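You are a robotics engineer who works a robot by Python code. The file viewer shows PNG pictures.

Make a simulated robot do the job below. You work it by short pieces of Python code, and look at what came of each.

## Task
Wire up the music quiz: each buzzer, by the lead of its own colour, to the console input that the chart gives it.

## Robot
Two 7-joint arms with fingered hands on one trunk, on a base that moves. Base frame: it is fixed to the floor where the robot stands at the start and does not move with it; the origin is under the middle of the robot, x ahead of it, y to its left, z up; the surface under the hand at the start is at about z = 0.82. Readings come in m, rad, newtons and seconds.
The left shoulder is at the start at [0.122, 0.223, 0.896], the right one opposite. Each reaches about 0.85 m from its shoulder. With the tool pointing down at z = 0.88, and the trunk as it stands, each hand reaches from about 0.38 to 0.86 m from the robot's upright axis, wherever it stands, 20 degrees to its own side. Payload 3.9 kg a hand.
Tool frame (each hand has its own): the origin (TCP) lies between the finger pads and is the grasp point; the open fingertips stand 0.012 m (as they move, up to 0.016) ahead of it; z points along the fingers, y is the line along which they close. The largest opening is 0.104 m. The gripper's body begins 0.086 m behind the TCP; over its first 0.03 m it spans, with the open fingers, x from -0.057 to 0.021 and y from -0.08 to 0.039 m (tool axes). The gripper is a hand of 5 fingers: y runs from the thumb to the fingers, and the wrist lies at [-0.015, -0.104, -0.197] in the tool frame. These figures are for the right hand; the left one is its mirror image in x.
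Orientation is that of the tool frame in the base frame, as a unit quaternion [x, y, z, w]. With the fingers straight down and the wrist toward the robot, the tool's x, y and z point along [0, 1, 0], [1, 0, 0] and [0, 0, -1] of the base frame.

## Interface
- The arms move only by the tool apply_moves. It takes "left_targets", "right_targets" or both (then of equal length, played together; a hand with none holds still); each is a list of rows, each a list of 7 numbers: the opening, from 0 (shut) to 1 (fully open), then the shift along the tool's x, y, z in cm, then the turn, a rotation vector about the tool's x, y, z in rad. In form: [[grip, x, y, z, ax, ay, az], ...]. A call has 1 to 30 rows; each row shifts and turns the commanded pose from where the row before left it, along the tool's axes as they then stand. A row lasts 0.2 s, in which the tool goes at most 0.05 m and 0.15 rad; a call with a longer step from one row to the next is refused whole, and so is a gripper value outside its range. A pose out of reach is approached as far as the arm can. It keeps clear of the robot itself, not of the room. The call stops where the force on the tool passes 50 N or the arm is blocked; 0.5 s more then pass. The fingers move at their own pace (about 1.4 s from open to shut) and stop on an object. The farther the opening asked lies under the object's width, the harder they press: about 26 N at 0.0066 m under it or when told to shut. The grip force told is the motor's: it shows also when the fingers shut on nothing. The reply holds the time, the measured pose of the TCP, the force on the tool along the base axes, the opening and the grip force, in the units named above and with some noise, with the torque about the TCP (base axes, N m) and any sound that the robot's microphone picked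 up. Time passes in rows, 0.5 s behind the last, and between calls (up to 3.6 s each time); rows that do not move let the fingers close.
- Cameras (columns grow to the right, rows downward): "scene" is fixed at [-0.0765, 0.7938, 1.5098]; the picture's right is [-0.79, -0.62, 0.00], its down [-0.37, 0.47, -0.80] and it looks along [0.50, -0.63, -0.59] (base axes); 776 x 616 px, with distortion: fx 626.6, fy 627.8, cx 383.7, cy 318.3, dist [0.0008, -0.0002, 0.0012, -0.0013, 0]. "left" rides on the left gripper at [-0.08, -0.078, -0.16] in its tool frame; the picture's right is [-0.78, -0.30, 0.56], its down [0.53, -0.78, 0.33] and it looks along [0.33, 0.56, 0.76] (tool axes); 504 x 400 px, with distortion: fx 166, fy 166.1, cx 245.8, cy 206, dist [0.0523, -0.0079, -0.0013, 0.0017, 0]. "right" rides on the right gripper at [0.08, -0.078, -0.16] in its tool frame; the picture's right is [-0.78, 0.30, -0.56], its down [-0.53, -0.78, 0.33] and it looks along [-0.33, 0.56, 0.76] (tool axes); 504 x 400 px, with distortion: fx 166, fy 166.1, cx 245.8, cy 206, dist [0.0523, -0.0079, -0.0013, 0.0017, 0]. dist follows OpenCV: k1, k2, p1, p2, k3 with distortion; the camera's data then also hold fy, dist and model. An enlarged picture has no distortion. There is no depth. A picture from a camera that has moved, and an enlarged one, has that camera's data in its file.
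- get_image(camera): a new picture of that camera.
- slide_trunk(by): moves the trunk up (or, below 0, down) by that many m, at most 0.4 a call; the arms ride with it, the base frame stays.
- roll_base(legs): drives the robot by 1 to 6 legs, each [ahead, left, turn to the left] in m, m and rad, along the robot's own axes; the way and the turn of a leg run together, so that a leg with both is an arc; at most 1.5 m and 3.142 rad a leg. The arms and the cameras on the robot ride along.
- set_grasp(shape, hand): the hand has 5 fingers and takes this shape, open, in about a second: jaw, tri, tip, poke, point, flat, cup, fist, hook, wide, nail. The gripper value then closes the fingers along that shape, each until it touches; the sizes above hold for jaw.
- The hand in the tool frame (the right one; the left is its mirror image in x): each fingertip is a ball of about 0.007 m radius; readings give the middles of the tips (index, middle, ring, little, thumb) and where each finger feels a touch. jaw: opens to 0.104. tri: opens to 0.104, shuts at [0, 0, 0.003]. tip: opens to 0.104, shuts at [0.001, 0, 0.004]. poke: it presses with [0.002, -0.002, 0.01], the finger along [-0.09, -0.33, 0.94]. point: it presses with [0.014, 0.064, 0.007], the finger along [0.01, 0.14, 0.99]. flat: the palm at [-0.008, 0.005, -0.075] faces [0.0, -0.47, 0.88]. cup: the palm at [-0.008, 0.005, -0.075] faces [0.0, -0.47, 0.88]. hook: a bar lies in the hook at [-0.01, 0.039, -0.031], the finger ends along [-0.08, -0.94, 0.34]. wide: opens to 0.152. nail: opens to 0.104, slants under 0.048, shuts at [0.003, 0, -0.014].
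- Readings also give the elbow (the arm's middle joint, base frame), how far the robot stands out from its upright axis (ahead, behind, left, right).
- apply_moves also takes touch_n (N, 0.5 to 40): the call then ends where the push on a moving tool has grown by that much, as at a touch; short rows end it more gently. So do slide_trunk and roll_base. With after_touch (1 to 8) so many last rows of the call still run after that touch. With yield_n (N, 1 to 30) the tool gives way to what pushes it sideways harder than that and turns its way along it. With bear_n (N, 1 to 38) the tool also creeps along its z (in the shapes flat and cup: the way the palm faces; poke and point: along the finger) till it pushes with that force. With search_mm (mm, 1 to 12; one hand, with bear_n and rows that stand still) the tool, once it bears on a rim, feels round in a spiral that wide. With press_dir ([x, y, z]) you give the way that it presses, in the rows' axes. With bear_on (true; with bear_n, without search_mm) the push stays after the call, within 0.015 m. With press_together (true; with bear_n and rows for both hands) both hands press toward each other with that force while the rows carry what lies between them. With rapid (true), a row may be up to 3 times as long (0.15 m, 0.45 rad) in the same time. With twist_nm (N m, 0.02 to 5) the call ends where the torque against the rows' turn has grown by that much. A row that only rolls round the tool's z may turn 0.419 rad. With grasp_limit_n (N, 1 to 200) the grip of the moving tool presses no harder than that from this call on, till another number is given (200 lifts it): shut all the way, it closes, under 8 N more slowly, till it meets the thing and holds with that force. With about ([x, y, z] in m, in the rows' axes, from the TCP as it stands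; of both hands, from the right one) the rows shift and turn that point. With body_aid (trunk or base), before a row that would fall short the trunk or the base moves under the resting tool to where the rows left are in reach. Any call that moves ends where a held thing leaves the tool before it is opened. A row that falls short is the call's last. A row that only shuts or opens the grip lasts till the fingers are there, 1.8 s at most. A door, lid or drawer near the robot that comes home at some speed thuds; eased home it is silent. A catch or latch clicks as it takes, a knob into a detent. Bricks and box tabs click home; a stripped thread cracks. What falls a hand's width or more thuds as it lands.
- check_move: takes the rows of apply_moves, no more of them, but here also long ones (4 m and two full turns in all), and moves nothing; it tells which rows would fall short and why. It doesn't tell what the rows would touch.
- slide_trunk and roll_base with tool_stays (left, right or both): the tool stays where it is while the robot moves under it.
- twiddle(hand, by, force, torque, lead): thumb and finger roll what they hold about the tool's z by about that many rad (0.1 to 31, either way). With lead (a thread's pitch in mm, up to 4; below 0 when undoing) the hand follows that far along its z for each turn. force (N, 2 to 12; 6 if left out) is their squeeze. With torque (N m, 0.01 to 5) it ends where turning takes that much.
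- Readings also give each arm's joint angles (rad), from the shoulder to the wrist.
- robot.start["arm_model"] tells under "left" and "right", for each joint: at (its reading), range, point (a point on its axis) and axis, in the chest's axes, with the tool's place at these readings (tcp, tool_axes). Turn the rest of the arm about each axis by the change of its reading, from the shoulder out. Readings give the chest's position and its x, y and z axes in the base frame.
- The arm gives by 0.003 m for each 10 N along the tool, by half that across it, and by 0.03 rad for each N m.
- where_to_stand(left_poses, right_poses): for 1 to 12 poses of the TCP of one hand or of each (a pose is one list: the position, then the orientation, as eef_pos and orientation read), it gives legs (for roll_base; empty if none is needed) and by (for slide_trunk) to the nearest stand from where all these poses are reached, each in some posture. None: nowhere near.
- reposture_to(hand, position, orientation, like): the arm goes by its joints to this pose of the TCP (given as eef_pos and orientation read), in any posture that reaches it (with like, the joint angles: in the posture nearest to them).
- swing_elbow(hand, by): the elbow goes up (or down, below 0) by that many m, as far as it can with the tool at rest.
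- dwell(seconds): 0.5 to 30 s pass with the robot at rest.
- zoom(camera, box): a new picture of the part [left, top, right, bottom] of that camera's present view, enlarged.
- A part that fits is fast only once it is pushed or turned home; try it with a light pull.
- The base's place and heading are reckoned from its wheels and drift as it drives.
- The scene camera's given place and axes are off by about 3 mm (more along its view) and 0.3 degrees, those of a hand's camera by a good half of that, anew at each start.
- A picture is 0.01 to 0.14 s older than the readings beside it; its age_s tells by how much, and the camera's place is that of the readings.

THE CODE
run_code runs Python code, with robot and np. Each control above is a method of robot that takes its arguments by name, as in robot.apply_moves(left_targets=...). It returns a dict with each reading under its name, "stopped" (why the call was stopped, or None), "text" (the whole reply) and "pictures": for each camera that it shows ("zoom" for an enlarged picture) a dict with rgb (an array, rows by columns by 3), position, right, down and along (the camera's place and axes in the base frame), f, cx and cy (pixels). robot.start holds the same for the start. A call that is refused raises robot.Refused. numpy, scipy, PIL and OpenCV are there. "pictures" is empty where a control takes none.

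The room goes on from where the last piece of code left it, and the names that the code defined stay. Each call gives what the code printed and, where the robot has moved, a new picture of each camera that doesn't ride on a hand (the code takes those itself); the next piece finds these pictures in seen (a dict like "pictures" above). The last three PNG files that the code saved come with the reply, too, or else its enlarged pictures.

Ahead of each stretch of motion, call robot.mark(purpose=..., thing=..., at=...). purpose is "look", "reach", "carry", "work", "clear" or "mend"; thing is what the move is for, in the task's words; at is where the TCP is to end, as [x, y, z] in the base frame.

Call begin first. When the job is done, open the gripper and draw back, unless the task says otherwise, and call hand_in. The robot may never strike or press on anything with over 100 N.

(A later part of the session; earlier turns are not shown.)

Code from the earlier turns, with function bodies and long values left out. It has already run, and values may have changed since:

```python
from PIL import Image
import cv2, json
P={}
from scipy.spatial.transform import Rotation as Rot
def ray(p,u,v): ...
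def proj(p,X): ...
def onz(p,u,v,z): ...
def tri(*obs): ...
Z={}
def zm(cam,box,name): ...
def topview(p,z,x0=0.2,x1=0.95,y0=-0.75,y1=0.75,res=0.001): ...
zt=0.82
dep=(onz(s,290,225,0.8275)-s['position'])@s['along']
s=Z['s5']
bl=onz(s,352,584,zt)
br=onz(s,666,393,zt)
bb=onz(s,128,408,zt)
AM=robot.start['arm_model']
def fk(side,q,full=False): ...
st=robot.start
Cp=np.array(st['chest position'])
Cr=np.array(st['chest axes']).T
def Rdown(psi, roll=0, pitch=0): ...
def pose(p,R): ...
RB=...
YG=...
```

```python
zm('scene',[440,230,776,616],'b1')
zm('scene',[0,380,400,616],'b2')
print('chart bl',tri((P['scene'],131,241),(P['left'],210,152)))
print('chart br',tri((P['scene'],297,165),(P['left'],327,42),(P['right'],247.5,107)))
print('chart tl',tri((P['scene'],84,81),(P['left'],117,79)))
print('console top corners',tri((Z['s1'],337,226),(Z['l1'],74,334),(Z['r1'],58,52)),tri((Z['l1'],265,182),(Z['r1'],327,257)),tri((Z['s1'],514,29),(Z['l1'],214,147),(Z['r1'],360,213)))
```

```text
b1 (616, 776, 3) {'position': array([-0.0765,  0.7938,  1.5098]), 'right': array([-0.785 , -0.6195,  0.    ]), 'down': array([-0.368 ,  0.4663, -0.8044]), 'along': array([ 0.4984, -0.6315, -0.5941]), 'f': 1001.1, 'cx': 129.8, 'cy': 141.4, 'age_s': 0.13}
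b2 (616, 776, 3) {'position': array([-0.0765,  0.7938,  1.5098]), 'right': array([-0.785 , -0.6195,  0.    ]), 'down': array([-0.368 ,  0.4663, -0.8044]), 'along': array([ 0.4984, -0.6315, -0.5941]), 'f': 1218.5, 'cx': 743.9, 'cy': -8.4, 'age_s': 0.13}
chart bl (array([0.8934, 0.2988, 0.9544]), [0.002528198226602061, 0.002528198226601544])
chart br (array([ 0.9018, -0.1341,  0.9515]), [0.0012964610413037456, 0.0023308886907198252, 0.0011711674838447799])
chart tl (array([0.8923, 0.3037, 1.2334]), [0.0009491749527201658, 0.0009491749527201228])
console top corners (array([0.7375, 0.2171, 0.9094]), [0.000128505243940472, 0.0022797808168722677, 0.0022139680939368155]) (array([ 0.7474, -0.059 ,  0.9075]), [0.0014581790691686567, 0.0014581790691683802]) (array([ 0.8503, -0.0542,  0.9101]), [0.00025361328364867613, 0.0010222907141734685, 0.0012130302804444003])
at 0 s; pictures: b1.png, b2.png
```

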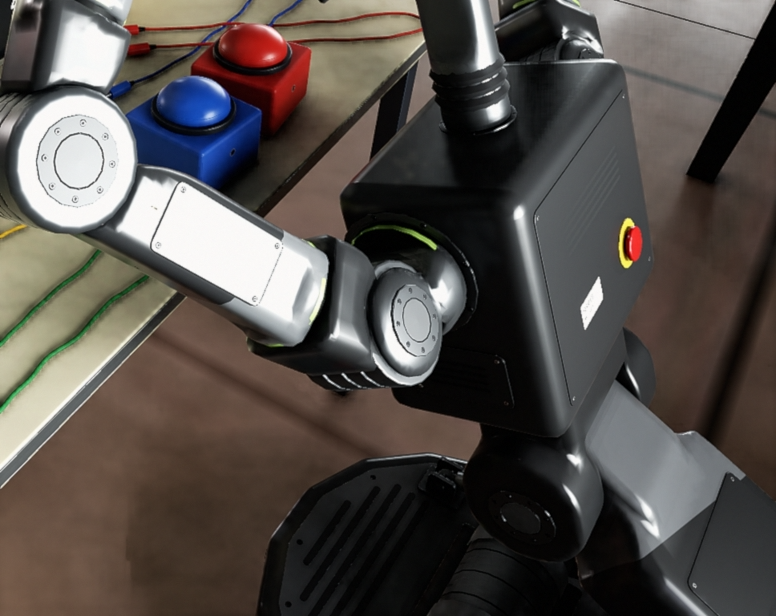

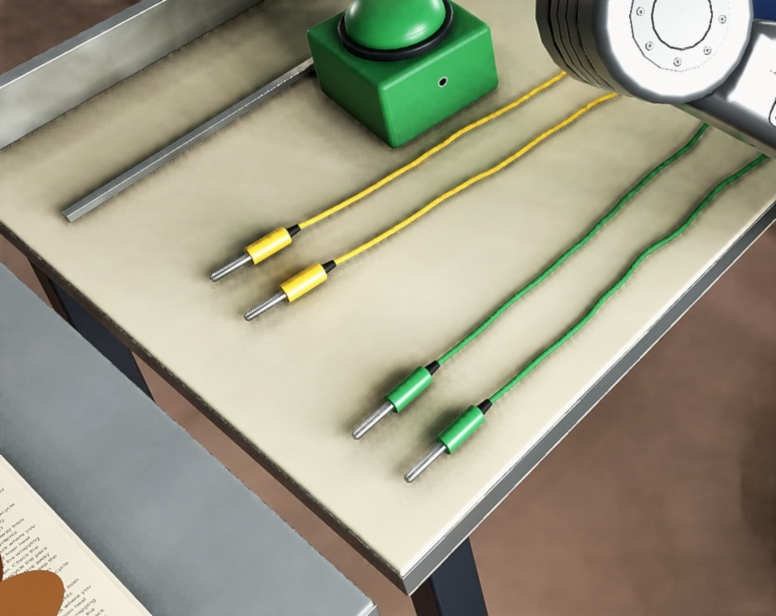

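```python
def ony(p,u,v,y):
    o,d=ray(p,u,v); return o+d*(y-o[1])/d[1]
b=Z['b1']
for w in [0.12,0.135,0.15]:
    print(w,'back top L/R',ony(b,520,208,w),ony(b,615,62,-w),'front top L',ony(b,343,192,w),'front bot L',ony(b,395,402,w),'back bot L',ony(b,562,436,w))
print('hip',ony(b,520,513,0.08))
print('head',ony(P['scene'],495,222,0.06),ony(P['scene'],575,150,-0.05), 'neck', ony(P['scene'],600,305,0.0),ony(P['scene'],578,185,0.0))
print('table corner',onz(Z['b2'],405,572,0.82),onz(Z['b2'],776,203,0.82),onz(Z['b2'],0,222,0.82))
print('other table',onz(Z['b2'],375,603,0.82))
from scipy.optimize import least_squares
def ik(side,p,R,Cp,Cr,q0,w_reg=0.002,qref=None):
    lim=np.array(AM[side]['range']); pl=Cr.T@(np.array(p)-Cp); Rl=Cr.T@R
    qref=np.array(q0) if qref is None else qref
    def f(q):
        T,Rt=fk(side,q)
        return np.r_[T-pl,0.2*Rot.from_matrix(Rt.T@Rl).as_rotvec(),w_reg*(q-qref)]
    s=least_squares(f,np.clip(q0,lim[:,0]+1e-3,lim[:,1]-1e-3),bounds=(lim[:,0],lim[:,1]),max_nfev=60)
    e=f(s.x); return s.x,np.linalg.norm(e[:3]),np.linalg.norm(e[3:6])/0.2
def chest(bx,by,h,dz=0):
    Rz=Rot.from_euler('z',h).as_matrix(); return np.array([bx,by,dz])+Rz@Cp,Rz@Cr
qR0=np.array(st['right_joint angles']);qL0=np.array(st['left_joint angles'])
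for base in [(0,0,0,0),(0.08,0.3,0,0.1),(0.08,0.3,0,0.2),(0.1,0.35,0,0.15)]:
    print(base); c,cr=chest(*base)
    for nm,(p,a) in {**RB,**YG}.items():
        q,e1,e2=ik('right',p,Rdown(a),c,cr,qR0); el=c+cr@fk('right',q,True)[2][3]
        print('  ',nm,q.round(2),round(e1,4),round(e2,3),'elbow',el.round(2))
```

```text
0.12 back top L/R [0.0579 0.12   0.9915] [ 0.0623 -0.12    1.0096] front top L [0.2082 0.12   0.9317] front bot L [0.118  0.12   0.7068] back bot L [-0.0312  0.12    0.7749]
0.135 back top L/R [0.0549 0.135  1.0031] [ 0.0646 -0.135   1.0014] front top L [0.2019 0.135  0.9446] front bot L [0.1137 0.135  0.7247] back bot L [-0.0322  0.135   0.7913]
0.15 back top L/R [0.0519 0.15   1.0146] [ 0.0668 -0.15    0.9931] front top L [0.1955 0.15   0.9575] front bot L [0.1094 0.15   0.7426] back bot L [-0.0332  0.15    0.8076]
hip [-0.0196  0.08    0.5994]
head [0.2982 0.06   1.0852] [ 0.2419 -0.05    1.1727] neck [0.1415 0.     0.9745] [0.2097 0.     1.1461]
table corner [0.3057 0.6264 0.82  ] [0.3126 0.2608 0.82  ] [0.7629 0.6412 0.82  ]
other table [0.3047 0.6486 0.82  ]
(0, 0, 0, 0)
   redA [ 2.28  0.37 -1.58  1.48 -1.94  1.87 -1.37] 0.0 0.0 elbow [ 0.42 -0.32  0.99]
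   redB [ 2.29  0.34 -1.57  1.6  -1.88  1.94 -1.23] 0.0 0.0 elbow [ 0.42 -0.31  0.99]
   blueA [ 2.27  0.32 -1.49  1.79 -1.91  1.69 -1.6 ] 0.0 0.0 elbow [ 0.42 -0.31  0.99]
   blueB [ 2.29  0.38 -1.45  2.   -1.86  1.73 -1.52] 0.0 0.0 elbow [ 0.42 -0.33  0.99]
   c3 [ 2.28 -0.4  -1.57  0.31 -1.96  1.94 -1.08] 0.042 0.229 elbow [ 0.4  -0.08  0.98]
   c1 [ 2.3  -0.4  -1.57  0.52 -1.81  1.82 -0.83] 0.0776 0.433 elbow [ 0.4  -0.08  0.99]
   rb0 [ 2.97  0.25 -1.75  2.18 -0.7   1.83 -0.04] 0.0 0.0 elbow [ 0.3  -0.28  1.16]
   bb0 [ 2.97 -0.22 -1.74  1.69 -0.52  1.84  0.1 ] 0.0 0.0 elbow [ 0.3  -0.13  1.16]
   yA [ 2.19 -0.4  -1.57  1.08 -2.11  0.92 -1.44] 0.1663 0.68 elbow [ 0.41 -0.08  0.96]
   yB [ 2.22 -0.4  -1.57  1.16 -2.06  0.95 -1.37] 0.1647 0.686 elbow [ 0.41 -0.08  0.97]
   gA [ 2.36 -0.4  -1.57  1.36 -1.93  0.93 -1.26] 0.1705 0.694 elbow [ 0.39 -0.08  1.  ]
   gB [ 2.45 -0.4  -1.57  1.43 -1.84  0.92 -1.19] 0.1755 0.703 elbow [ 0.38 -0.08  1.03]
   c4 [ 2.27 -0.4  -1.59  0.17 -2.02  1.95 -1.23] 0.028 0.152 elbow [ 0.4  -0.08  0.98]
   c2 [ 2.29 -0.4  -1.57  0.42 -1.88  1.89 -0.95] 0.0586 0.323 elbow [ 0.4  -0.08  0.99]
   gb [ 2.44 -0.4  -1.57  0.93 -1.3   1.67 -0.23] 0.1163 0.649 elbow [ 0.38 -0.08  1.03]
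   yb [ 2.27 -0.14 -1.74  0.17 -1.98  1.94 -1.48] 0.001 0.005 elbow [ 0.43 -0.16  0.98]
(0.08, 0.3, 0, 0.1)
   redA [ 2.12  1.27 -1.63  1.93 -2.15  1.54 -1.7 ] 0.0 0.0 elbow [ 0.32 -0.23  1.01]
   redB [ 2.14  1.31 -1.64  2.11 -2.14  1.62 -1.59] 0.0 0.0 elbow [ 0.3  -0.23  1.01]
   blueA [ 2.15  1.4  -1.63  2.35 -2.05  1.33 -2.01] 0.0 0.0 elbow [ 0.27 -0.24  1.01]
   blueB [ 2.24  1.6  -1.68  2.5  -1.99  1.3  -2.13] 0.0 0.0 elbow [ 0.21 -0.25  1.  ]
   c3 [ 2.22  0.48 -1.76  1.34 -1.82  2.01 -0.85] 0.0 0.0 elbow [ 0.49 -0.06  1.07]
   c1 [ 2.25  0.17 -1.82  1.17 -1.65  2.01 -0.71] 0.0 0.0 elbow [0.52 0.04 1.08]
   rb0 [ 1.45  1.95 -0.66  2.51 -1.45  2.01 -1.1 ] 0.0451 0.243 elbow [ 0.11 -0.23  1.07]
   bb0 [ 2.97  0.44 -2.14  2.51 -0.72  1.64  0.04] 0.0554 0.23 elbow [ 0.38 -0.05  1.24]
   yA [ 2.19 -0.4  -1.65  1.3  -1.97  1.6  -1.35] 0.0 0.0 elbow [0.49 0.22 1.06]
   yB [ 2.12 -0.4  -1.57  1.45 -2.04  1.73 -1.24] 0.0048 0.027 elbow [0.49 0.22 1.04]
   gA [ 2.3  -0.4  -1.57  1.8  -1.85  1.6  -0.96] 0.0276 0.153 elbow [0.48 0.22 1.09]
   gB [ 2.47 -0.4  -1.57  1.9  -1.71  1.45 -0.84] 0.0397 0.214 elbow [0.46 0.22 1.13]
   c4 [ 2.18  0.61 -1.69  1.36 -1.93  2.01 -0.97] 0.0 0.0 elbow [ 0.48 -0.09  1.05]
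   c2 [ 2.25  0.33 -1.8   1.28 -1.72  2.01 -0.77] 0.0 0.0 elbow [ 0.51 -0.01  1.07]
   gb [ 2.43 -0.22 -1.86  1.36 -1.08  1.97 -0.06] 0.0 0.0 elbow [0.49 0.17 1.13]
   yb [ 2.17  0.87 -1.67  1.19 -2.11  1.82 -1.38] 0.0 0.0 elbow [ 0.42 -0.16  1.04]
(0.08, 0.3, 0, 0.2)
   redA [ 1.93  1.25 -1.73  1.91 -2.32  1.35 -1.55] 0.0 0.0 elbow [ 0.32 -0.23  1.09]
   redB [ 1.93  1.29 -1.75  2.09 -2.35  1.44 -1.43] 0.0 0.0 elbow [ 0.31 -0.23  1.09]
   blueA [ 1.92  1.38 -1.78  2.33 -2.39  1.14 -1.86] 0.0 0.0 elbow [ 0.28 -0.24  1.09]
   blueB [ 2.    1.58 -1.9   2.48 -2.42  1.07 -1.95] 0.0 0.0 elbow [ 0.22 -0.25  1.09]
   c3 [ 1.98  0.49 -1.67  1.36 -2.    1.95 -0.79] 0.0 0.0 elbow [ 0.5  -0.06  1.09]
   c1 [ 1.98  0.19 -1.68  1.19 -1.91  2.   -0.66] 0.0 0.0 elbow [0.53 0.03 1.09]
   rb0 [ 2.03  1.78 -1.73  2.51 -1.92  1.97 -0.97] 0.0525 0.289 elbow [ 0.15 -0.25  1.09]
   bb0 [ 2.44  0.2  -2.29  2.51 -1.13  1.46  0.47] 0.0485 0.263 elbow [0.5  0.03 1.23]
   yA [ 1.85 -0.4  -1.68  1.28 -2.3   1.63 -1.35] 0.0001 0.001 elbow [0.49 0.22 1.06]
   yB [ 1.69 -0.4  -1.57  1.43 -2.48  1.81 -1.34] 0.0041 0.023 elbow [0.48 0.22 1.01]
   gA [ 1.39 -0.4  -1.57  1.79 -2.73  2.01 -1.33] 0.0247 0.133 elbow [0.45 0.22 0.93]
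   gB [ 1.37 -0.4  -1.63  1.88 -2.71  2.01 -1.24] 0.0328 0.203 elbow [0.44 0.22 0.93]
   c4 [ 1.98  0.62 -1.67  1.37 -2.04  1.9  -0.89] 0.0 0.0 elbow [ 0.48 -0.1   1.09]
   c2 [ 1.98  0.35 -1.67  1.3  -1.95  1.98 -0.71] 0.0 0.0 elbow [ 0.52 -0.02  1.09]
   gb [ 2.14 -0.22 -1.85  1.38 -1.33  1.94  0.04] 0.0 0.0 elbow [0.51 0.17 1.14]
   yb [ 1.99  0.88 -1.69  1.21 -2.14  1.67 -1.26] 0.0 0.0 elbow [ 0.43 -0.16  1.1 ]
(0.1, 0.35, 0, 0.15)
   redA [ 2.06  1.4  -1.72  1.92 -2.22  1.36 -1.74] 0.0 0.0 elbow [ 0.3  -0.19  1.05]
   redB [ 2.08  1.47 -1.74  2.11 -2.24  1.44 -1.64] 0.0 0.0 elbow [ 0.28 -0.2   1.05]
   blueA [ 2.13  1.6  -1.79  2.35 -2.16  1.14 -2.13] 0.0 0.0 elbow [ 0.23 -0.2   1.04]
   blueB [ 2.24  1.83 -1.87  2.47 -2.1   1.11 -2.33] 0.0 0.0 elbow [ 0.16 -0.2   1.02]
   c3 [ 2.07  0.65 -1.65  1.49 -1.97  2.01 -0.85] 0.0 0.0 elbow [ 0.49 -0.06  1.07]
   c1 [ 2.13  0.36 -1.75  1.4  -1.78  2.01 -0.64] 0.0 0.0 elbow [0.53 0.03 1.09]
   rb0 [ 2.25  2.17 -1.53  2.51 -1.89  2.01 -1.5 ] 0.0403 0.225 elbow [ 0.06 -0.16  1.  ]
   bb0 [ 2.79  0.6  -2.47  2.51 -1.03  1.61 -0.03] 0.0741 0.375 elbow [ 0.42 -0.05  1.24]
   yA [ 2.06 -0.26 -1.69  1.58 -2.1   1.66 -1.21] 0.0 0.0 elbow [0.53 0.23 1.07]
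   yB [ 2.08 -0.32 -1.69  1.68 -2.06  1.73 -1.07] 0.0 0.0 elbow [0.53 0.25 1.07]
   gA [ 1.82 -0.4  -1.57  1.95 -2.22  2.01 -0.98] 0.0164 0.089 elbow [0.51 0.27 1.  ]
   gB [ 1.78 -0.4  -1.58  2.06 -2.2   2.01 -0.89] 0.0314 0.172 elbow [0.51 0.27 0.99]
   c4 [ 2.07  0.77 -1.65  1.48 -2.03  1.95 -0.98] 0.0 0.0 elbow [ 0.47 -0.09  1.07]
   c2 [ 2.11  0.51 -1.72  1.47 -1.86  2.01 -0.73] 0.0 0.0 elbow [ 0.51 -0.02  1.08]
   gb [ 2.38 -0.08 -1.91  1.63 -1.13  1.84  0.06] 0.0 0.0 elbow [0.52 0.17 1.17]
   yb [ 2.08  0.99 -1.69  1.22 -2.14  1.69 -1.39] 0.0 0.0 elbow [ 0.42 -0.14  1.06]
at 0 s; pictures: none, as the robot has not moved
```

```python
import time
from scipy import ndimage as ndi
CUR={}
def snap(cams=('scene','left','right')):
    for c in cams: CUR[c]=robot.get_image(camera=c)['pictures'][c]
def zat(cam,X,k=6):
    p=CUR[cam];u,v=proj(p,X);H,W=p['rgb'].shape[:2]
    w,h=W/k/2,H/k/2
    u=np.clip(u,w,W-w);v=np.clip(v,h,H-h)
    box=[int(round(u-w)),int(round(v-h)),int(round(u+w)),int(round(v+h))]
    z=robot.zoom(camera=cam,box=box)['pictures']['zoom']; z['cam']=cam
    return z
def crop(p,X,r=60,scale=2,marks=()):
    u,v=proj(p,X);u0,v0=int(round(u))-r,int(round(v))-r
    im=cv2.copyMakeBorder(p['rgb'],400,400,400,400,cv2.BORDER_CONSTANT)[v0+400:v0+400+2*r,u0+400:u0+400+2*r]
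    if im.shape[:2]!=(2*r,2*r): im=np.zeros((2*r,2*r,3),np.uint8)
    im=cv2.resize(im,None,fx=scale,fy=scale,interpolation=cv2.INTER_CUBIC)
    for (a,b),col in marks: cv2.drawMarker(im,(int(round((a-u0+0.5)*scale-0.5)),int(round((b-v0+0.5)*scale-0.5))),col,cv2.MARKER_CROSS,9,1)
    return im
def sheet(ims,name,nc=5):
    h=max(i.shape[0] for i in ims);w=max(i.shape[1] for i in ims);nr=(len(ims)+nc-1)//nc
    S=np.zeros((nr*h,min(nc,len(ims))*w,3),np.uint8)
    for k,i in enumerate(ims): S[k//nc*h:k//nc*h+i.shape[0],k%nc*w:k%nc*w+i.shape[1]]=i
    Image.fromarray(S).save(name)
def blob(p,X,kind,rad):
    # centroid of the dark hole (kind 'hole'), white ring ('ring') or coloured dot ('dot') near X; rad in m
    u,v=proj(p,X);dep=np.linalg.norm(np.array(X)-p['position']);r=int(rad*p['f']/dep)+2
    im=p['rgb'].astype(float);H,W=im.shape[:2]
    u0,v0=max(int(u)-r,0),max(int(v)-r,0);sub=im[v0:int(v)+r,u0:int(u)+r]
    if sub.size==0: return None
    if kind=='hole':
        g=ndi.gaussian_filter(sub.max(2),0.7);lab,n=ndi.label(g<(np.percentile(g,0.5)+np.median(g))/2)
    elif kind=='chole':
        g=ndi.gaussian_filter(sub.mean(2),0.7);wh=g>(np.percentile(g,97)+np.percentile(g,20))/2
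        lab,n=ndi.label(ndi.binary_fill_holes(wh)&~wh)
    else:
        g=ndi.gaussian_filter(sub.min(2),0.7);lab,n=ndi.label(g<(np.percentile(g,3)+np.percentile(g,97))/2)
    best=None
    for k in range(1,n+1):
        ys,xs=np.nonzero(lab==k)
        if len(xs)<6 or xs.min()==0 or ys.min()==0 or xs.max()==sub.shape[1]-1 or ys.max()==sub.shape[0]-1: continue
        c=np.array([xs.mean()+u0,ys.mean()+v0]);d=np.hypot(*(c-[u,v]))
        if best is None or d<best[0]: best=(d,c)
    return None if best is None else best[1]
snap()
LM={'c1':[0.7387,0.1709,0.8633],'c2':[0.7399,0.1102,0.8636],'c3':[0.7413,0.0502,0.8634],'c4':[0.7442,-0.0099,0.862],'ys':[0.7469,-0.1905,0.8629]}
LM['gs']=list(onz(Z['s5'],497.5,380.5,0.8615)); LM['bs']=list(onz(Z['s3'],317,438,0.8615)); LM['rs']=list(onz(Z['s3'],439.5,308,0.8615))
for nm,a,b in [('dR',(132,137),(174,99.5)),('dB',(138.5,162.5),(188.5,113.5)),('dY',(144.5,187),(201.5,125.5)),('dG',(150,211),(212,135.5))]:
    LM[nm]=list(tri((P['scene'],*a),(P['left'],*b))[0])
LM={k:np.array(v) for k,v in LM.items()}
print(LM)
KIND={k:('chole',0.02) if k[0]=='c' else ('dot',0.03) if k[0]=='d' else ('hole',0.014) for k in LM}
OBS=[];ims=[]
for cam,names in {'scene':['c1','c2','c3','gs','bs','rs','dR','dB','dY','dG'],'left':['c1','c2','c3','c4','ys','dR','dB','dY','dG'],'right':['c1','c2','c3','c4','ys']}.items():
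    for nm in names:
        z=zat(cam,LM[nm]);c=blob(z,LM[nm],*KIND[nm])
        ims.append(crop(z,LM[nm],80,1,[(c,(255,0,255))] if c is not None else []))
        if c is not None: OBS.append(dict(cam=cam,name=nm,uv=c,pic={k:v for k,v in z.items() if k!='rgb'},stand=0,view=0))
        print(cam,nm,c,z['f'])
sheet(ims,'sheet.png',8)
```

```text
{'c1': array([0.7387, 0.1709, 0.8633]), 'c2': array([0.7399, 0.1102, 0.8636]), 'c3': array([0.7413, 0.0502, 0.8634]), 'c4': array([ 0.7442, -0.0099,  0.862 ]), 'ys': array([ 0.7469, -0.1905,  0.8629]), 'gs': array([0.5831, 0.3535, 0.8615]), 'bs': array([0.368 , 0.0519, 0.8615]), 'rs': array([ 0.3815, -0.097 ,  0.8615]), 'dR': array([0.8914, 0.249 , 1.1316]), 'dB': array([0.8903, 0.2493, 1.0867]), 'dY': array([0.891 , 0.2489, 1.0402]), 'dG': array([0.8915, 0.2495, 0.9943])}
scene c1 [390.6913 305.7114] 3744.9
scene c2 [385.3371 305.7416] 3750.8
scene c3 [386.8629 307.6411] 3750.8
scene gs [388.3842 306.4631] 3774.1
scene bs [384.3029 305.2115] 3750.8
scene rs [386.9352 307.5278] 3735.3
scene dR [391.6086 316.9742] 3747.7
scene dB [390.4997 315.1441] 3747.7
scene dY [387.4999 312.8292] 3750.8
scene dG [391.4678 311.8275] 3779.0
left c1 [248.3187 194.3626] 990.2
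left c2 [248.2202 192.5229] 992.5
left c3 [251.4959 193.252 ] 1010.5
left c4 [253.1449 191.7609] 1000.8
left ys [251.9202 191.0563] 1025.3
left dR [244.6012 190.6738] 1019.1
left dB [248.8478 189.7139] 1014.1
left dY [246.4095 191.6149] 1011.0
left dG [250.9168 192.1179] 1006.3
right c1 [244.4916 202.893 ] 1045.8
right c2 [242.492 199.696] 1019.1
right c3 [242.3171 201.6976] 1010.5
right c4 [242.4649 199.0054] 1018.8
right ys [247.7182 197.0818] 991.4
at 0 s; pictures: sheet.png
```

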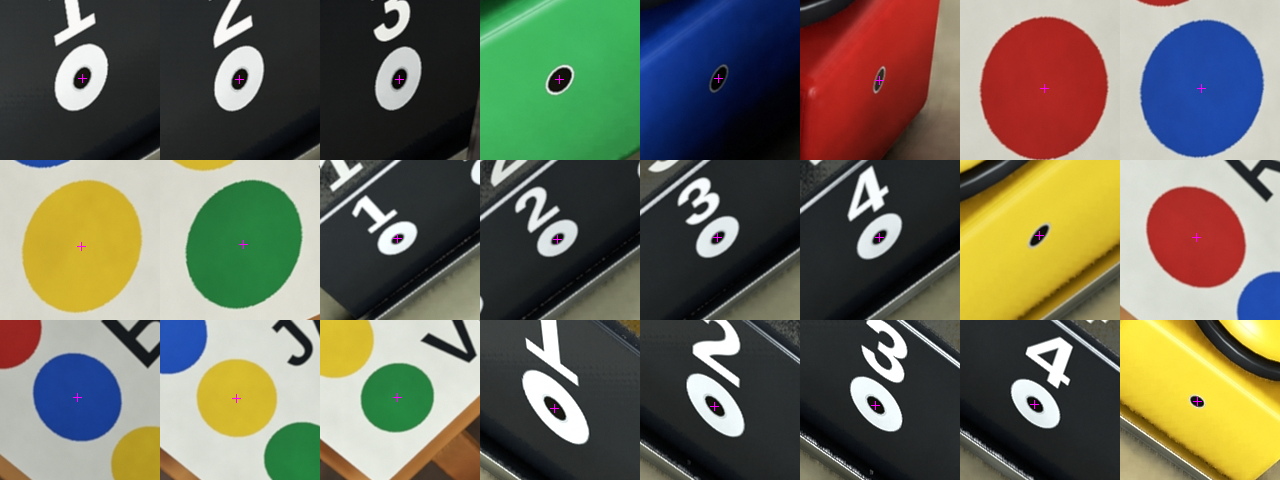

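```python
PL={'redA':[0.652,-0.124,0.827],'redB':[0.612,-0.094,0.827],'blueA':[0.571,-0.007,0.827],'blueB':[0.517,-0.017,0.827],
    'yA':[0.58,0.53,0.827],'yB':[0.53,0.535,0.827],'gA':[0.397,0.547,0.827],'gB':[0.348,0.546,0.827]}
def colmask(rgb,col):
    hsv=cv2.cvtColor(rgb,cv2.COLOR_RGB2HSV).astype(int);h,s,v=hsv[...,0],hsv[...,1],hsv[...,2]
    if col=='r': m=((h<9)|(h>170))&(s>110)&(v>35)
    if col=='b': m=(h>100)&(h<128)&(s>100)&(v>30)
    if col=='y': m=(h>15)&(h<33)&(s>135)&(v>80)
    if col=='g': m=(h>55)&(h<85)&(s>90)&(v>35)
    return m
def bodyblob(p,X,col):
    m=colmask(p['rgb'],col).astype(np.uint8);dep=(np.array(X)-p['position'])@p['along'];s=p['f']/dep
    k=max(3,int(0.003*s))|1
    m=cv2.morphologyEx(m,cv2.MORPH_CLOSE,cv2.getStructuringElement(cv2.MORPH_ELLIPSE,(k,k)))
    m=ndi.binary_fill_holes(m).astype(np.uint8)
    k=max(3,int(0.007*s))|1
    mo=cv2.morphologyEx(m,cv2.MORPH_OPEN,cv2.getStructuringElement(cv2.MORPH_ELLIPSE,(k,k)))
    lab,n=ndi.label(mo);u,v=proj(p,X);best=None
    for i in range(1,n+1):
        ys,xs=np.nonzero(lab==i);d=np.hypot(xs.mean()-u,ys.mean()-v)
        if best is None or d<best[0]: best=(d,i)
    if best is None: return None,None
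    mm=(lab==best[1]).astype(np.uint8)
    cs,_=cv2.findContours(mm,cv2.RETR_EXTERNAL,cv2.CHAIN_APPROX_NONE);hull=cv2.convexHull(cs[0])
    M=cv2.moments(hull);return np.array([M['m10']/M['m00'],M['m01']/M['m00']]),hull[:,0]
ims=[];PZ={}
for cam,names in {'left':['redA','redB','blueA','blueB','gA','gB','yB'],'right':['redA','redB','blueA','blueB'],'scene':['gA','gB','yA','yB']}.items():
    for nm in names:
        z=zat(cam,PL[nm]);PZ[cam,nm]=z;c,h=bodyblob(z,PL[nm],nm[0])
        zz=dict(z);zz['rgb']=z['rgb'].copy()
        if c is not None:
            cv2.polylines(zz['rgb'],[h],True,(0,255,255),1)
        ims.append(crop(zz,PL[nm],130,1,[(c,(255,0,255))] if c is not None else []));print(cam,nm,c)
        z['c']=c;z['hull']=h
sheet(ims,'sheet.png',5)
```

```text
left redA [261.3282 189.862 ]
left redB [264.5703 191.3336]
left blueA [255.2836 195.8041]
left blueB [256.7699 199.7854]
left gA [234.0727 210.4529]
left gB [236.3843 211.7864]
left yB [237.4827 211.4177]
right redA [253.172  197.3887]
right redB [247.9355 199.0513]
right blueA [236.122  198.2587]
right blueB [231.3087 200.2047]
scene gA [386.5242 304.4709]
scene gB [391.3099 303.8749]
scene yA [478.5482 424.963 ]
scene yB [374.049  310.3031]
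at 0 s; pictures: sheet.png
```

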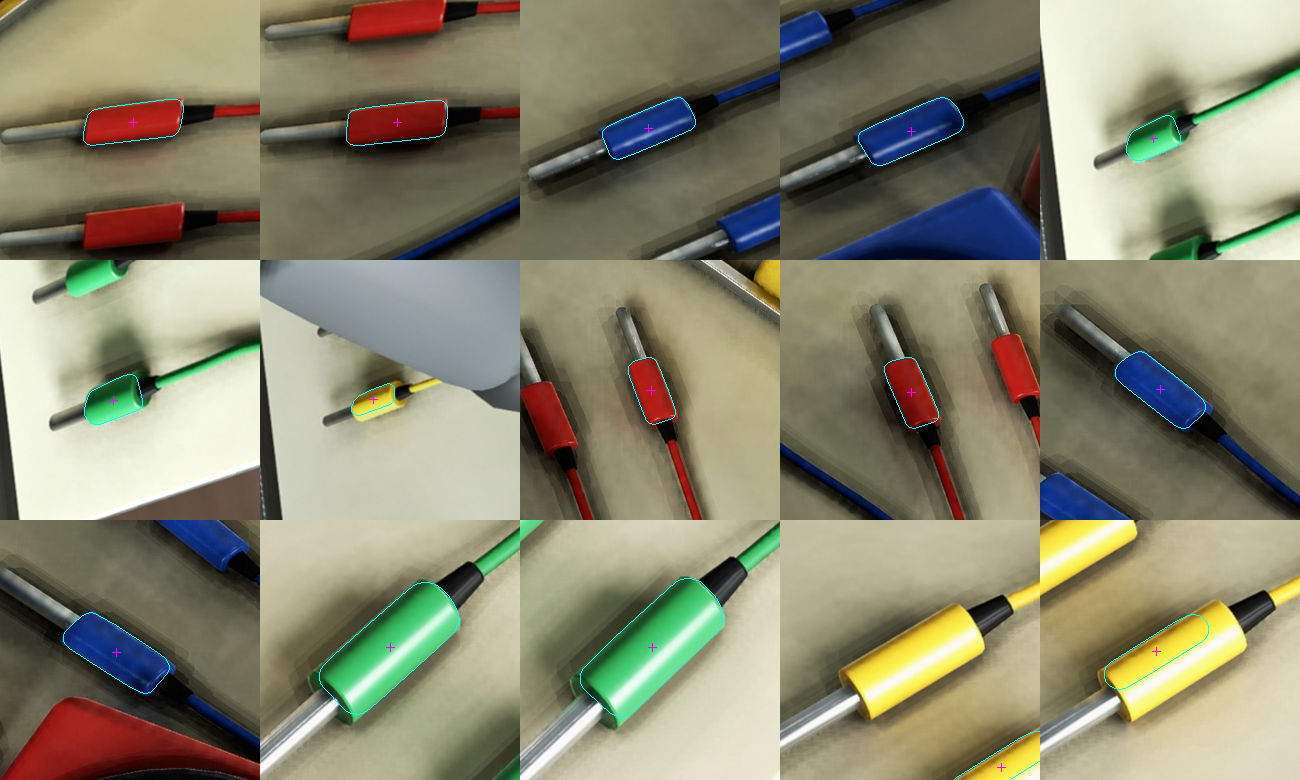

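```python
for (cam,nm),z in PZ.items():
    if nm[0]!='y': OBS.append(dict(cam=cam,name=nm,uv=z['c'],pic={k:v for k,v in z.items() if k not in('rgb','hull','c')},stand=0,view=0,w=0.5)); LM[nm]=np.array(PL[nm])
CAL={c:np.zeros(6) for c in ['scene','left','right']}
STAND={0:np.zeros(3)}
STC={0:np.zeros(2)}   # pivot of each stand's drift
def cam_frame(p):
    M=np.array([p['right'],p['down'],p['along']]).T; U,_,Vt=np.linalg.svd(M); return U@Vt
def stand_T(k,S=None):
    s=(S or STAND)[k];R=Rot.from_euler('z',s[2]).as_matrix();c=np.r_[STC[k],0]
    return R,c-R@c+np.r_[s[:2],0]       # world = R@reckoned + t
def corr(p,cam=None,stand=None,cal=None,S=None):
    cam=cam or p['cam'];c=(cal or CAL)[cam];M=cam_frame(p)
    pos=np.array(p['position'])+M@c[:3];M=M@Rot.from_rotvec(c[3:]).as_matrix()
    if cam!='scene':
        R,t=stand_T(NOWSTAND if stand is None else stand,S);pos=R@pos+t;M=R@M
    q=dict(p);q.update(position=pos,right=M[:,0],down=M[:,1],along=M[:,2],cam=cam);return q
NOWSTAND=0
EXTRA=[]
def bundle(verbose=True):
    names=sorted({o['name'] for o in OBS});sts=[k for k in STAND if k!=0]
    x0=np.r_[np.concatenate([CAL[c] for c in ['scene','left','right']]),np.concatenate([LM[n] for n in names]),np.concatenate([STAND[k] for k in sts]) if sts else []]
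    def un(x):
        cal={c:x[6*i:6*i+6] for i,c in enumerate(['scene','left','right'])}
        L={n:x[18+3*i:21+3*i] for i,n in enumerate(names)};o=18+3*len(names)
        S={0:np.zeros(3)};S.update({k:x[o+3*i:o+3*i+3] for i,k in enumerate(sts)});return cal,L,S
    def f(x,det=False):
        cal,L,S=un(x);r=[]
        for o in OBS:
            q=corr(o['pic'],o['cam'],o['stand'],cal,S);d=L[o['name']]-q['position']
            x_=(o['uv'][0]-q['cx'])/q['f'];y_=(o['uv'][1]-q['cy'])/q['f']
            rr=x_*q['right']+y_*q['down']+q['along'];rr/=np.linalg.norm(rr)
            e=d-rr*(d@rr);r.append(e*o.get('w',1)/0.0004)
        if det: return np.array(r)
        r=list(np.concatenate(r))
        r+=list(cal['scene']/np.array([.002,.002,.004,.004,.004,.004]))
        for c in ['left','right']: r+=list(cal[c]/np.array([.0012,.0012,.0022,.0023,.0023,.0023]))
        for k in sts: r+=list(S[k]/np.array([.02,.02,.03]))
        cz=[L[n][2] for n in ['c1','c2','c3','c4']];r+=list((cz-np.mean(cz))/0.0001)
        r+=list((L['c1']+L['c3']-2*L['c2'])/0.0001)+list((L['c2']+L['c4']-2*L['c3'])/0.0001)
        pz=[L[n][2] for n in names if n in PL];r+=list((pz-np.mean(pz))/0.0003)
        for n in ['dB','dY','dG']: r+=list((L[n][:2]-L['dR'][:2])/0.0003)
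        for n in names:
            if n[:2] in('gs','bs','rs') : r.append((L[n][2]-L['ys'][2])/0.0002)
        for g in EXTRA: r+=list(g(L))
        return np.array(r)
    s=least_squares(f,x0,x_scale=1e-3,loss='soft_l1',f_scale=2.0)
    cal,L,S=un(s.x);CAL.update({k:v.copy() for k,v in cal.items()});LM.update({k:v.copy() for k,v in L.items()});STAND.update({k:v.copy() for k,v in S.items()})
    cov=np.linalg.pinv(s.jac.T@s.jac);sd=np.sqrt(np.diag(cov))
    if verbose:
        for c in CAL: print(c,(CAL[c][:3]*1e3).round(1),np.degrees(CAL[c][3:]).round(2))
        for i,n in enumerate(names): print(n,LM[n],(sd[18+3*i:21+3*i]*1e3).round(1))
        print(STAND)
        e=np.linalg.norm(f(s.x,True),axis=1)*0.4;print('res mm rms',np.sqrt((e**2).mean()).round(2),[(o['cam'],o['name'],o['view'],round(a,1)) for o,a in zip(OBS,e) if a>0.7])
bundle()
```

```text
scene [-0.3 -0.5 -1. ] [-0.06  0.07  0.19]
left [0.8 0.6 1.6] [-0.14  0.13 -0.1 ]
right [ 0.5 -0.5 -1.5] [ 0.09 -0.01  0.13]
blueA [ 0.568  -0.0051  0.8333] [1.9 1.3 2.6]
blueB [ 0.5134 -0.0148  0.8333] [1.7 1.3 2.6]
bs [0.3648 0.0561 0.8649] [2.1 2.6 3.1]
c1 [0.7357 0.1709 0.8652] [2.4 1.3 2.7]
c2 [0.7372 0.111  0.8652] [2.4 1.2 2.7]
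c3 [0.7388 0.0511 0.8652] [2.5 1.2 2.7]
c4 [ 0.7404 -0.0088  0.8652] [2.5 1.3 2.7]
dB [0.8869 0.2492 1.086 ] [2.9 1.6 2. ]
dG [0.887  0.2492 0.9952] [2.9 1.6 2.3]
dR [0.887  0.2492 1.1312] [2.9 1.6 1.9]
dY [0.887  0.2492 1.0405] [2.9 1.6 2.1]
gA [0.394  0.5491 0.8332] [1.7 2.3 2.6]
gB [0.3451 0.5478 0.8332] [1.7 2.3 2.6]
gs [0.5799 0.3553 0.8649] [2.7 1.9 3.1]
redA [ 0.6493 -0.1233  0.8332] [2.2 1.6 2.6]
redB [ 0.6089 -0.0941  0.8333] [2.1 1.5 2.6]
rs [ 0.3773 -0.0913  0.8649] [2.2 3.2 3.1]
ys [ 0.7454 -0.1887  0.8649] [3.  1.9 3.1]
{0: array([0., 0., 0.])}
res mm rms 0.12 []
at 0 s; pictures: none, as the robot has not moved
```

```python
ims=[];BZ={}
for cam,nm,X in [('right','red',[0.43,-0.085,0.89]),('left','blue',[0.42,0.052,0.89])]:
    z=zat(cam,X,3.5);BZ[nm]=z;q=corr(z)
    im=topview(q,0.8915,X[0]-0.09,X[0]+0.09,X[1]-0.09,X[1]+0.09,0.0003);ims.append(im)
sheet(ims,'sheet.png',2)
def Rflat(face_psi,slope,lean=0):
    # left hand: palm faces -heading(face_psi), fingers point down and to the right
    f=np.array([np.cos(np.radians(face_psi)),np.sin(np.radians(face_psi)),0]);l=np.cross([0,0,1],f)
    n=-f;d=-l*np.cos(np.radians(slope))-np.array([0,0,1])*np.sin(np.radians(slope))
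    a=np.radians(lean);n,d=n*np.cos(a)-d*np.sin(a),d*np.cos(a)+n*np.sin(a)
    nt=np.array([0,-0.47,0.88]);nt/=np.linalg.norm(nt);dt=np.array([0,nt[2],-nt[1]])
    return np.array([n,d,np.cross(n,d)]).T@np.array([nt,dt,np.cross(nt,dt)])
tipf=np.array([0.011,0.106,-0.019])
Lp=[]
for bc,ps in [([0.492,-0.078,0.86],7),([0.482,0.051,0.86],-3)]:
    R=Rflat(ps,55,3);T=np.array(bc)-R@tipf;Lp.append(pose(T,R));print(T,T+R@[0.015,-0.104,-0.197],T+R@[-0.08,-0.078,-0.16])
for roll in [0,20,-20]:
    print(roll,Rdown(0,roll)@[-0.015,-0.104,-0.197])
for roll in [0,-20]:
    Rp=[pose([0.609,-0.094,0.837],Rdown(45)),pose([0.513,-0.015,0.837],Rdown(87)),pose([0.31,-0.1,0.868],Rdown(7,roll)),pose([0.362,-0.093,0.868],Rdown(7,roll)),pose([0.30,0.059,0.868],Rdown(-3,roll)),pose([0.35,0.057,0.868],Rdown(-3,roll))]
    print(roll,robot.where_to_stand(right_poses=Rp)['text'],robot.where_to_stand(right_poses=Rp,left_poses=Lp)['text'])
print(robot.where_to_stand(left_poses=Lp)['text'])
```

```text
[ 0.4252 -0.0445  0.9383] [0.5446 0.0853 1.0753] [ 0.5345 -0.017   1.0977]
[0.4221 0.0956 0.9383] [0.5621 0.2027 1.0753] [0.5344 0.1037 1.0977]
0 [-0.015  0.104  0.197]
20 [-0.015   0.0304  0.2207]
-20 [-0.015   0.1651  0.1495]
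0 legs: []
by: 0.1 legs: []
by: 0.1
-20 legs: [[0.0, 0.075, 0.0]]
by: 0.1 legs: [[0.075, 0.075, 0.0]]
by: 0.1
legs: []
by: 0.0
at 0 s; pictures: scene, sheet.png
```

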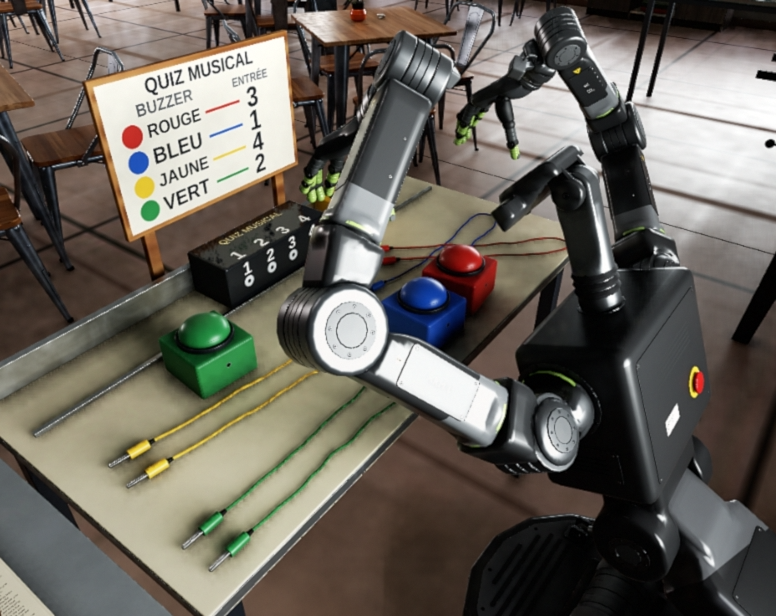

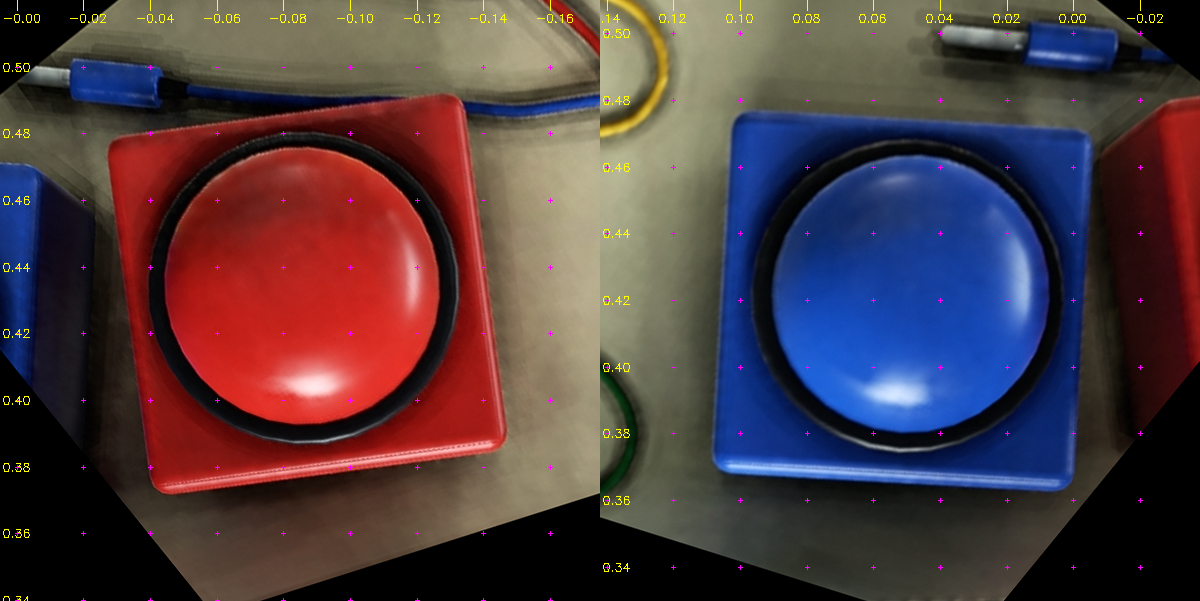

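```python
BPSI={'r':7.6,'b':-2.9,'g':-4.0}
for nm,k,X in [('red','rc',[0.4321,-0.0871,0.8915]),('blue','bc',[0.42,0.0511,0.8915])]:
    z=BZ[nm];LM[k]=np.array(X);OBS.append(dict(cam=z['cam'],name=k,uv=proj(corr(z),X),pic={a:v for a,v in z.items() if a!='rgb'},stand=0,view=0,w=0.5))
def hd(psi): return np.array([np.cos(np.radians(psi)),np.sin(np.radians(psi)),0.])
EXTRA.append(lambda L: np.r_[(L['rc']-L['rs']-0.0535*hd(7.6)-[0,0,0.0265])/0.0006,(L['bc']-L['bs']-0.0535*hd(-2.9)-[0,0,0.0265])/0.0006])
bundle()
LAST=robot.start
def show(r,sides=('left','right')):
    global LAST; LAST=r
    print('t',r['time'],'stopped:',r['stopped'])
    for s in sides:
        R=Rot.from_quat(r[s+'_orientation']).as_matrix()
        print(s,np.array(r[s+'_eef_pos']),'x',R[:,0].round(3),'z',R[:,2].round(3),'F',r[s+'_wrist_force'],'T',r[s+'_ft_torque'],'w',r[s+'_gripper_width'],'gf',r[s+'_grasp_force'],'q',r[s+'_joint angles'],'el',r[s+'_elbow'])
    known=('time','left_eef','left_ori','left_wrist_force','left_ft','left_gri','left_gra','left_sha','left_fingertips','left_joi','left_elb','right_eef','right_ori','right_wrist_force','right_ft','right_gri','right_gra','right_sha','right_fingertips','right_joi','right_elb','stands','chest axes','trunk tra')
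    print(' | '.join(l for l in r['text'].split('\n') if not l.startswith(known)))
    return r
robot.mark(purpose='reach',thing='red lead',at=[0.609,-0.094,0.837])
r=show(robot.slide_trunk(by=0.15,tool_stays='both'));print(r['chest axes'],r['stands out'])
```

```text
scene [-0.5 -0.8 -0.9] [-0.07  0.07  0.12]
left [0.8 0.7 2.1] [-0.15  0.13 -0.12]
right [ 0.5 -0.5 -1.8] [ 0.07 -0.    0.13]
bc [0.42   0.0511 0.8897] [1.5 1.2 2.7]
blueA [ 0.5681 -0.0049  0.8329] [1.9 1.3 2.6]
blueB [ 0.5135 -0.0146  0.8329] [1.7 1.3 2.6]
bs [0.3664 0.0539 0.8631] [1.5 1.2 2.7]
c1 [0.7358 0.1711 0.8649] [2.5 1.3 2.7]
c2 [0.7374 0.1112 0.8649] [2.5 1.2 2.7]
c3 [0.739  0.0513 0.8649] [2.5 1.2 2.7]
c4 [ 0.7406 -0.0087  0.8649] [2.5 1.3 2.7]
dB [0.8873 0.2496 1.0855] [2.9 1.5 2. ]
dG [0.8873 0.2496 0.9947] [2.9 1.5 2.2]
dR [0.8873 0.2496 1.1308] [2.9 1.5 1.8]
dY [0.8873 0.2496 1.04  ] [2.9 1.5 2.1]
gA [0.394  0.549  0.8329] [1.7 2.3 2.6]
gB [0.3451 0.5477 0.8329] [1.7 2.3 2.6]
gs [0.5815 0.3544 0.8631] [2.4 1.7 2.7]
rc [ 0.4321 -0.0869  0.8896] [1.5 1.4 2.7]
redA [ 0.6495 -0.1232  0.8329] [2.2 1.6 2.6]
redB [ 0.6091 -0.094   0.8329] [2.1 1.5 2.6]
rs [ 0.3791 -0.094   0.8631] [1.5 1.4 2.7]
ys [ 0.7469 -0.1893  0.8631] [2.7 1.8 2.7]
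{0: array([0., 0., 0.])}
res mm rms 0.13 []
t 3.0 stopped: None
left [0.4558 0.1816 1.1121] x [-0.     1.    -0.003] z [-0.003 -0.003 -1.   ] F [0.0, 0.6, -1.0] T [-0.02, 0.01, -0.04] w 0.1036 gf 0.1 q [2.3, 0.862, -1.496, 1.97, 1.559, -1.62, 1.108] el [0.2335, 0.4597, 1.2059]
right [ 0.4628 -0.1968  1.0767] x [0.    1.    0.001] z [-0.004  0.001 -1.   ] F [0.9, 0.0, 0.5] T [-0.01, -0.01, 0.0] w 0.1035 gf 0.2 q [2.157, 0.922, -1.431, 2.025, -1.677, 1.609, -2.049] el [0.2372, -0.473, 1.1754]
robot x, y, heading: [-0.003, -0.0027, 0.004] | chest position: [0.0111, 0.0002, 1.0835]
[[0.9911, 0.0, -0.1335], [0.0, 1.0, 0.0001], [0.1335, -0.0001, 0.9911]] [0.54, 0.415, 0.525, 0.54]
at 3 s; pictures: scene
```

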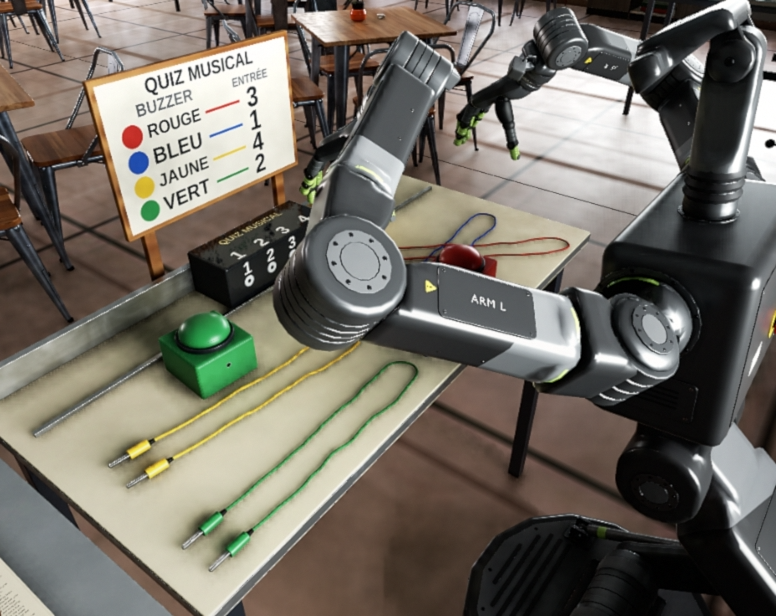

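```python
ims=[]
for nm in ['redA','redB','blueA','blueB']:
    X=LM[nm];ims.append(topview(corr(PZ['right',nm]),X[2],X[0]-0.05,X[0]+0.05,X[1]-0.05,X[1]+0.05,0.0003))
sheet(ims,'sheet.png',4)
from scipy.spatial.transform import Slerp
from scipy.interpolate import PchipInterpolator, CubicSpline
def cur(side,r=None):
    r=r or LAST; return np.array(r[side+'_eef_pos']),Rot.from_quat(r[side+'_orientation']).as_matrix()
def path(side,wps,g0=None,n=None,vmax=0.04,wmax=0.12,start=None):
    # wps: list of (pos,R,grip); smooth path through them, eased at both ends
    p0,R0=start or cur(side)
    if g0 is None: g0=GRIP[side]
    Ps=np.array([p0]+[w[0] for w in wps],float);Rs=[R0]+[w[1] for w in wps];G=np.array([g0]+[w[2] for w in wps],float)
    seg=[max(np.linalg.norm(Ps[i+1]-Ps[i])/vmax,np.linalg.norm(Rot.from_matrix(Rs[i].T@Rs[i+1]).as_rotvec())/wmax,1e-3) for i in range(len(wps))]
    s=np.r_[0,np.cumsum(seg)];fp=PchipInterpolator(s,Ps);sl=Slerp(s,Rot.from_matrix(Rs))
    N=n or max(2,int(np.ceil(s[-1]*1.2+1)))
    while True:
        t=np.arange(1,N+1)/N;a=min(0.5,2.0/N)
        vv=np.minimum(1,np.minimum((t-0.5/N)/a,(1-t+0.5/N)/a));u=np.cumsum(vv)/vv.sum()*s[-1];u=np.minimum(u,s[-1])
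        rows=[];p,R=p0,R0;ok=True
        for ui in u:
            pn=fp(ui);Rn=sl(ui).as_matrix();d=R.T@(pn-p);w=Rot.from_matrix(R.T@Rn).as_rotvec()
            if np.linalg.norm(d)>0.049 or np.linalg.norm(w)>0.147: ok=False
            rows.append([float(np.interp(ui,s,G))]+[float(x) for x in d*100]+[float(x) for x in w]);p,R=pn,Rn
        if ok or n: return rows
        N+=1
GRIP={'left':1.0,'right':1.0}
def go(right=None,left=None,check=False,hold=0,**kw):
    pk={k:kw.pop(k) for k in ['vmax','wmax','n'] if k in kw}
    a={}
    if right: a['right']=path('right',right,**pk)
    if left: a['left']=path('left',left,**pk)
    if len(a)==2:
        pk['n']=max(len(v) for v in a.values());a={'right':path('right',right,**pk),'left':path('left',left,**pk)}
    for s in a: a[s]+= [[a[s][-1][0],0,0,0,0,0,0]]*hold
    args={s+'_targets':v for s,v in a.items()}
    if check:
        r=robot.check_move(**args);print(len(list(a.values())[0]),'rows:',r['text']);return r
    r=robot.apply_moves(**args,**kw)
    for s in a: GRIP[s]=a[s][-1][0]
    return show(r,tuple(a))
go(right=[([0.609,-0.094,0.89],Rdown(45),0.26)],check=True)
```

```text
9 rows: every row is in reach
right fingertips at the last pose, as now bent (base frame): [[0.655, -0.132, 0.89], [0.643, -0.145, 0.889], [0.631, -0.157, 0.893], [0.619, -0.166, 0.912], [0.568, -0.054, 0.891]]
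at 3 s; pictures: scene, sheet.png
```

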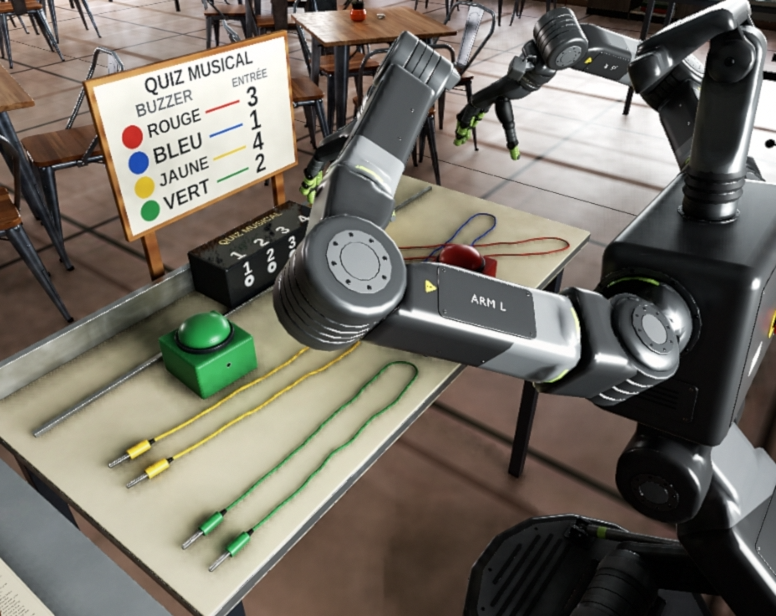

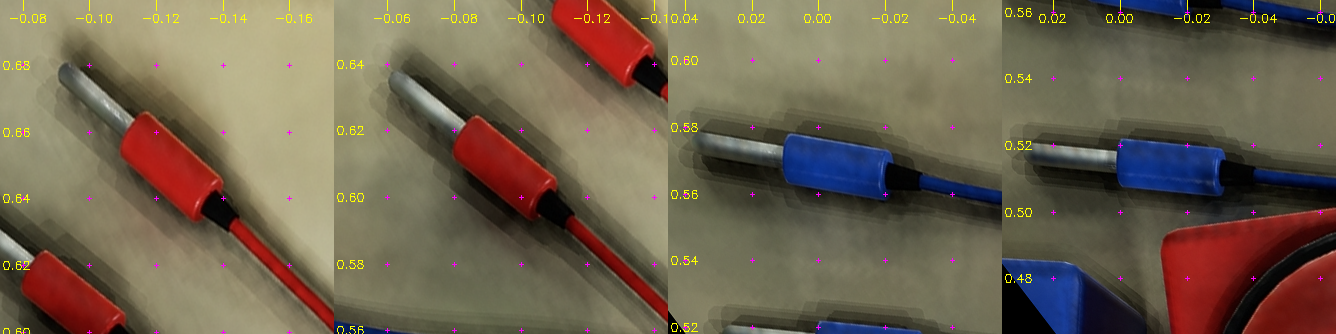

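```python
PSI={'redA':48.0,'redB':50.6,'blueA':79.8,'blueB':84.1}
X=LM['redB']
robot.mark(purpose='reach',thing='red lead',at=[float(X[0]),float(X[1]),0.837])
r=go(right=[([X[0]-0.015,X[1]-0.01,0.95],Rdown(58),0.35),([X[0],X[1],0.88],Rdown(50.6),0.27)])
print(r['right_fingertips'])
snap()
Image.fromarray(cv2.resize(CUR['right']['rgb'],None,fx=2,fy=2,interpolation=cv2.INTER_CUBIC)).save('right.png')
T,R=cur('right')
z=zat('left',T+[0,0,0.05],2.5);Image.fromarray(z['rgb']).save('lz.png')
```

```text
t 6.1 stopped: None
right [ 0.6092 -0.097   0.8832] x [0.635 0.772 0.005] z [ 0.002  0.005 -1.   ] F [0.1, -0.6, -0.3] T [0.02, -0.01, -0.01] w 0.0268 gf 0.0 q [1.81, 0.307, -1.717, 1.428, -2.084, 1.621, -1.326] el [0.364, -0.301, 1.1096]
right joints allow a turn about the tool's z of: [1.222, -1.396] | robot x, y, heading: [-0.003, -0.0027, 0.004] | chest position: [0.0091, 0.0012, 1.0829]
[[0.0058, 0.0208, 0.0041], [-0.0108, 0.021, 0.004], [-0.0265, 0.022, -0.0001], [-0.0422, 0.0241, -0.0117], [0.0001, -0.0219, 0.0035]]
at 6 s; pictures: scene, right.png, lz.png
```

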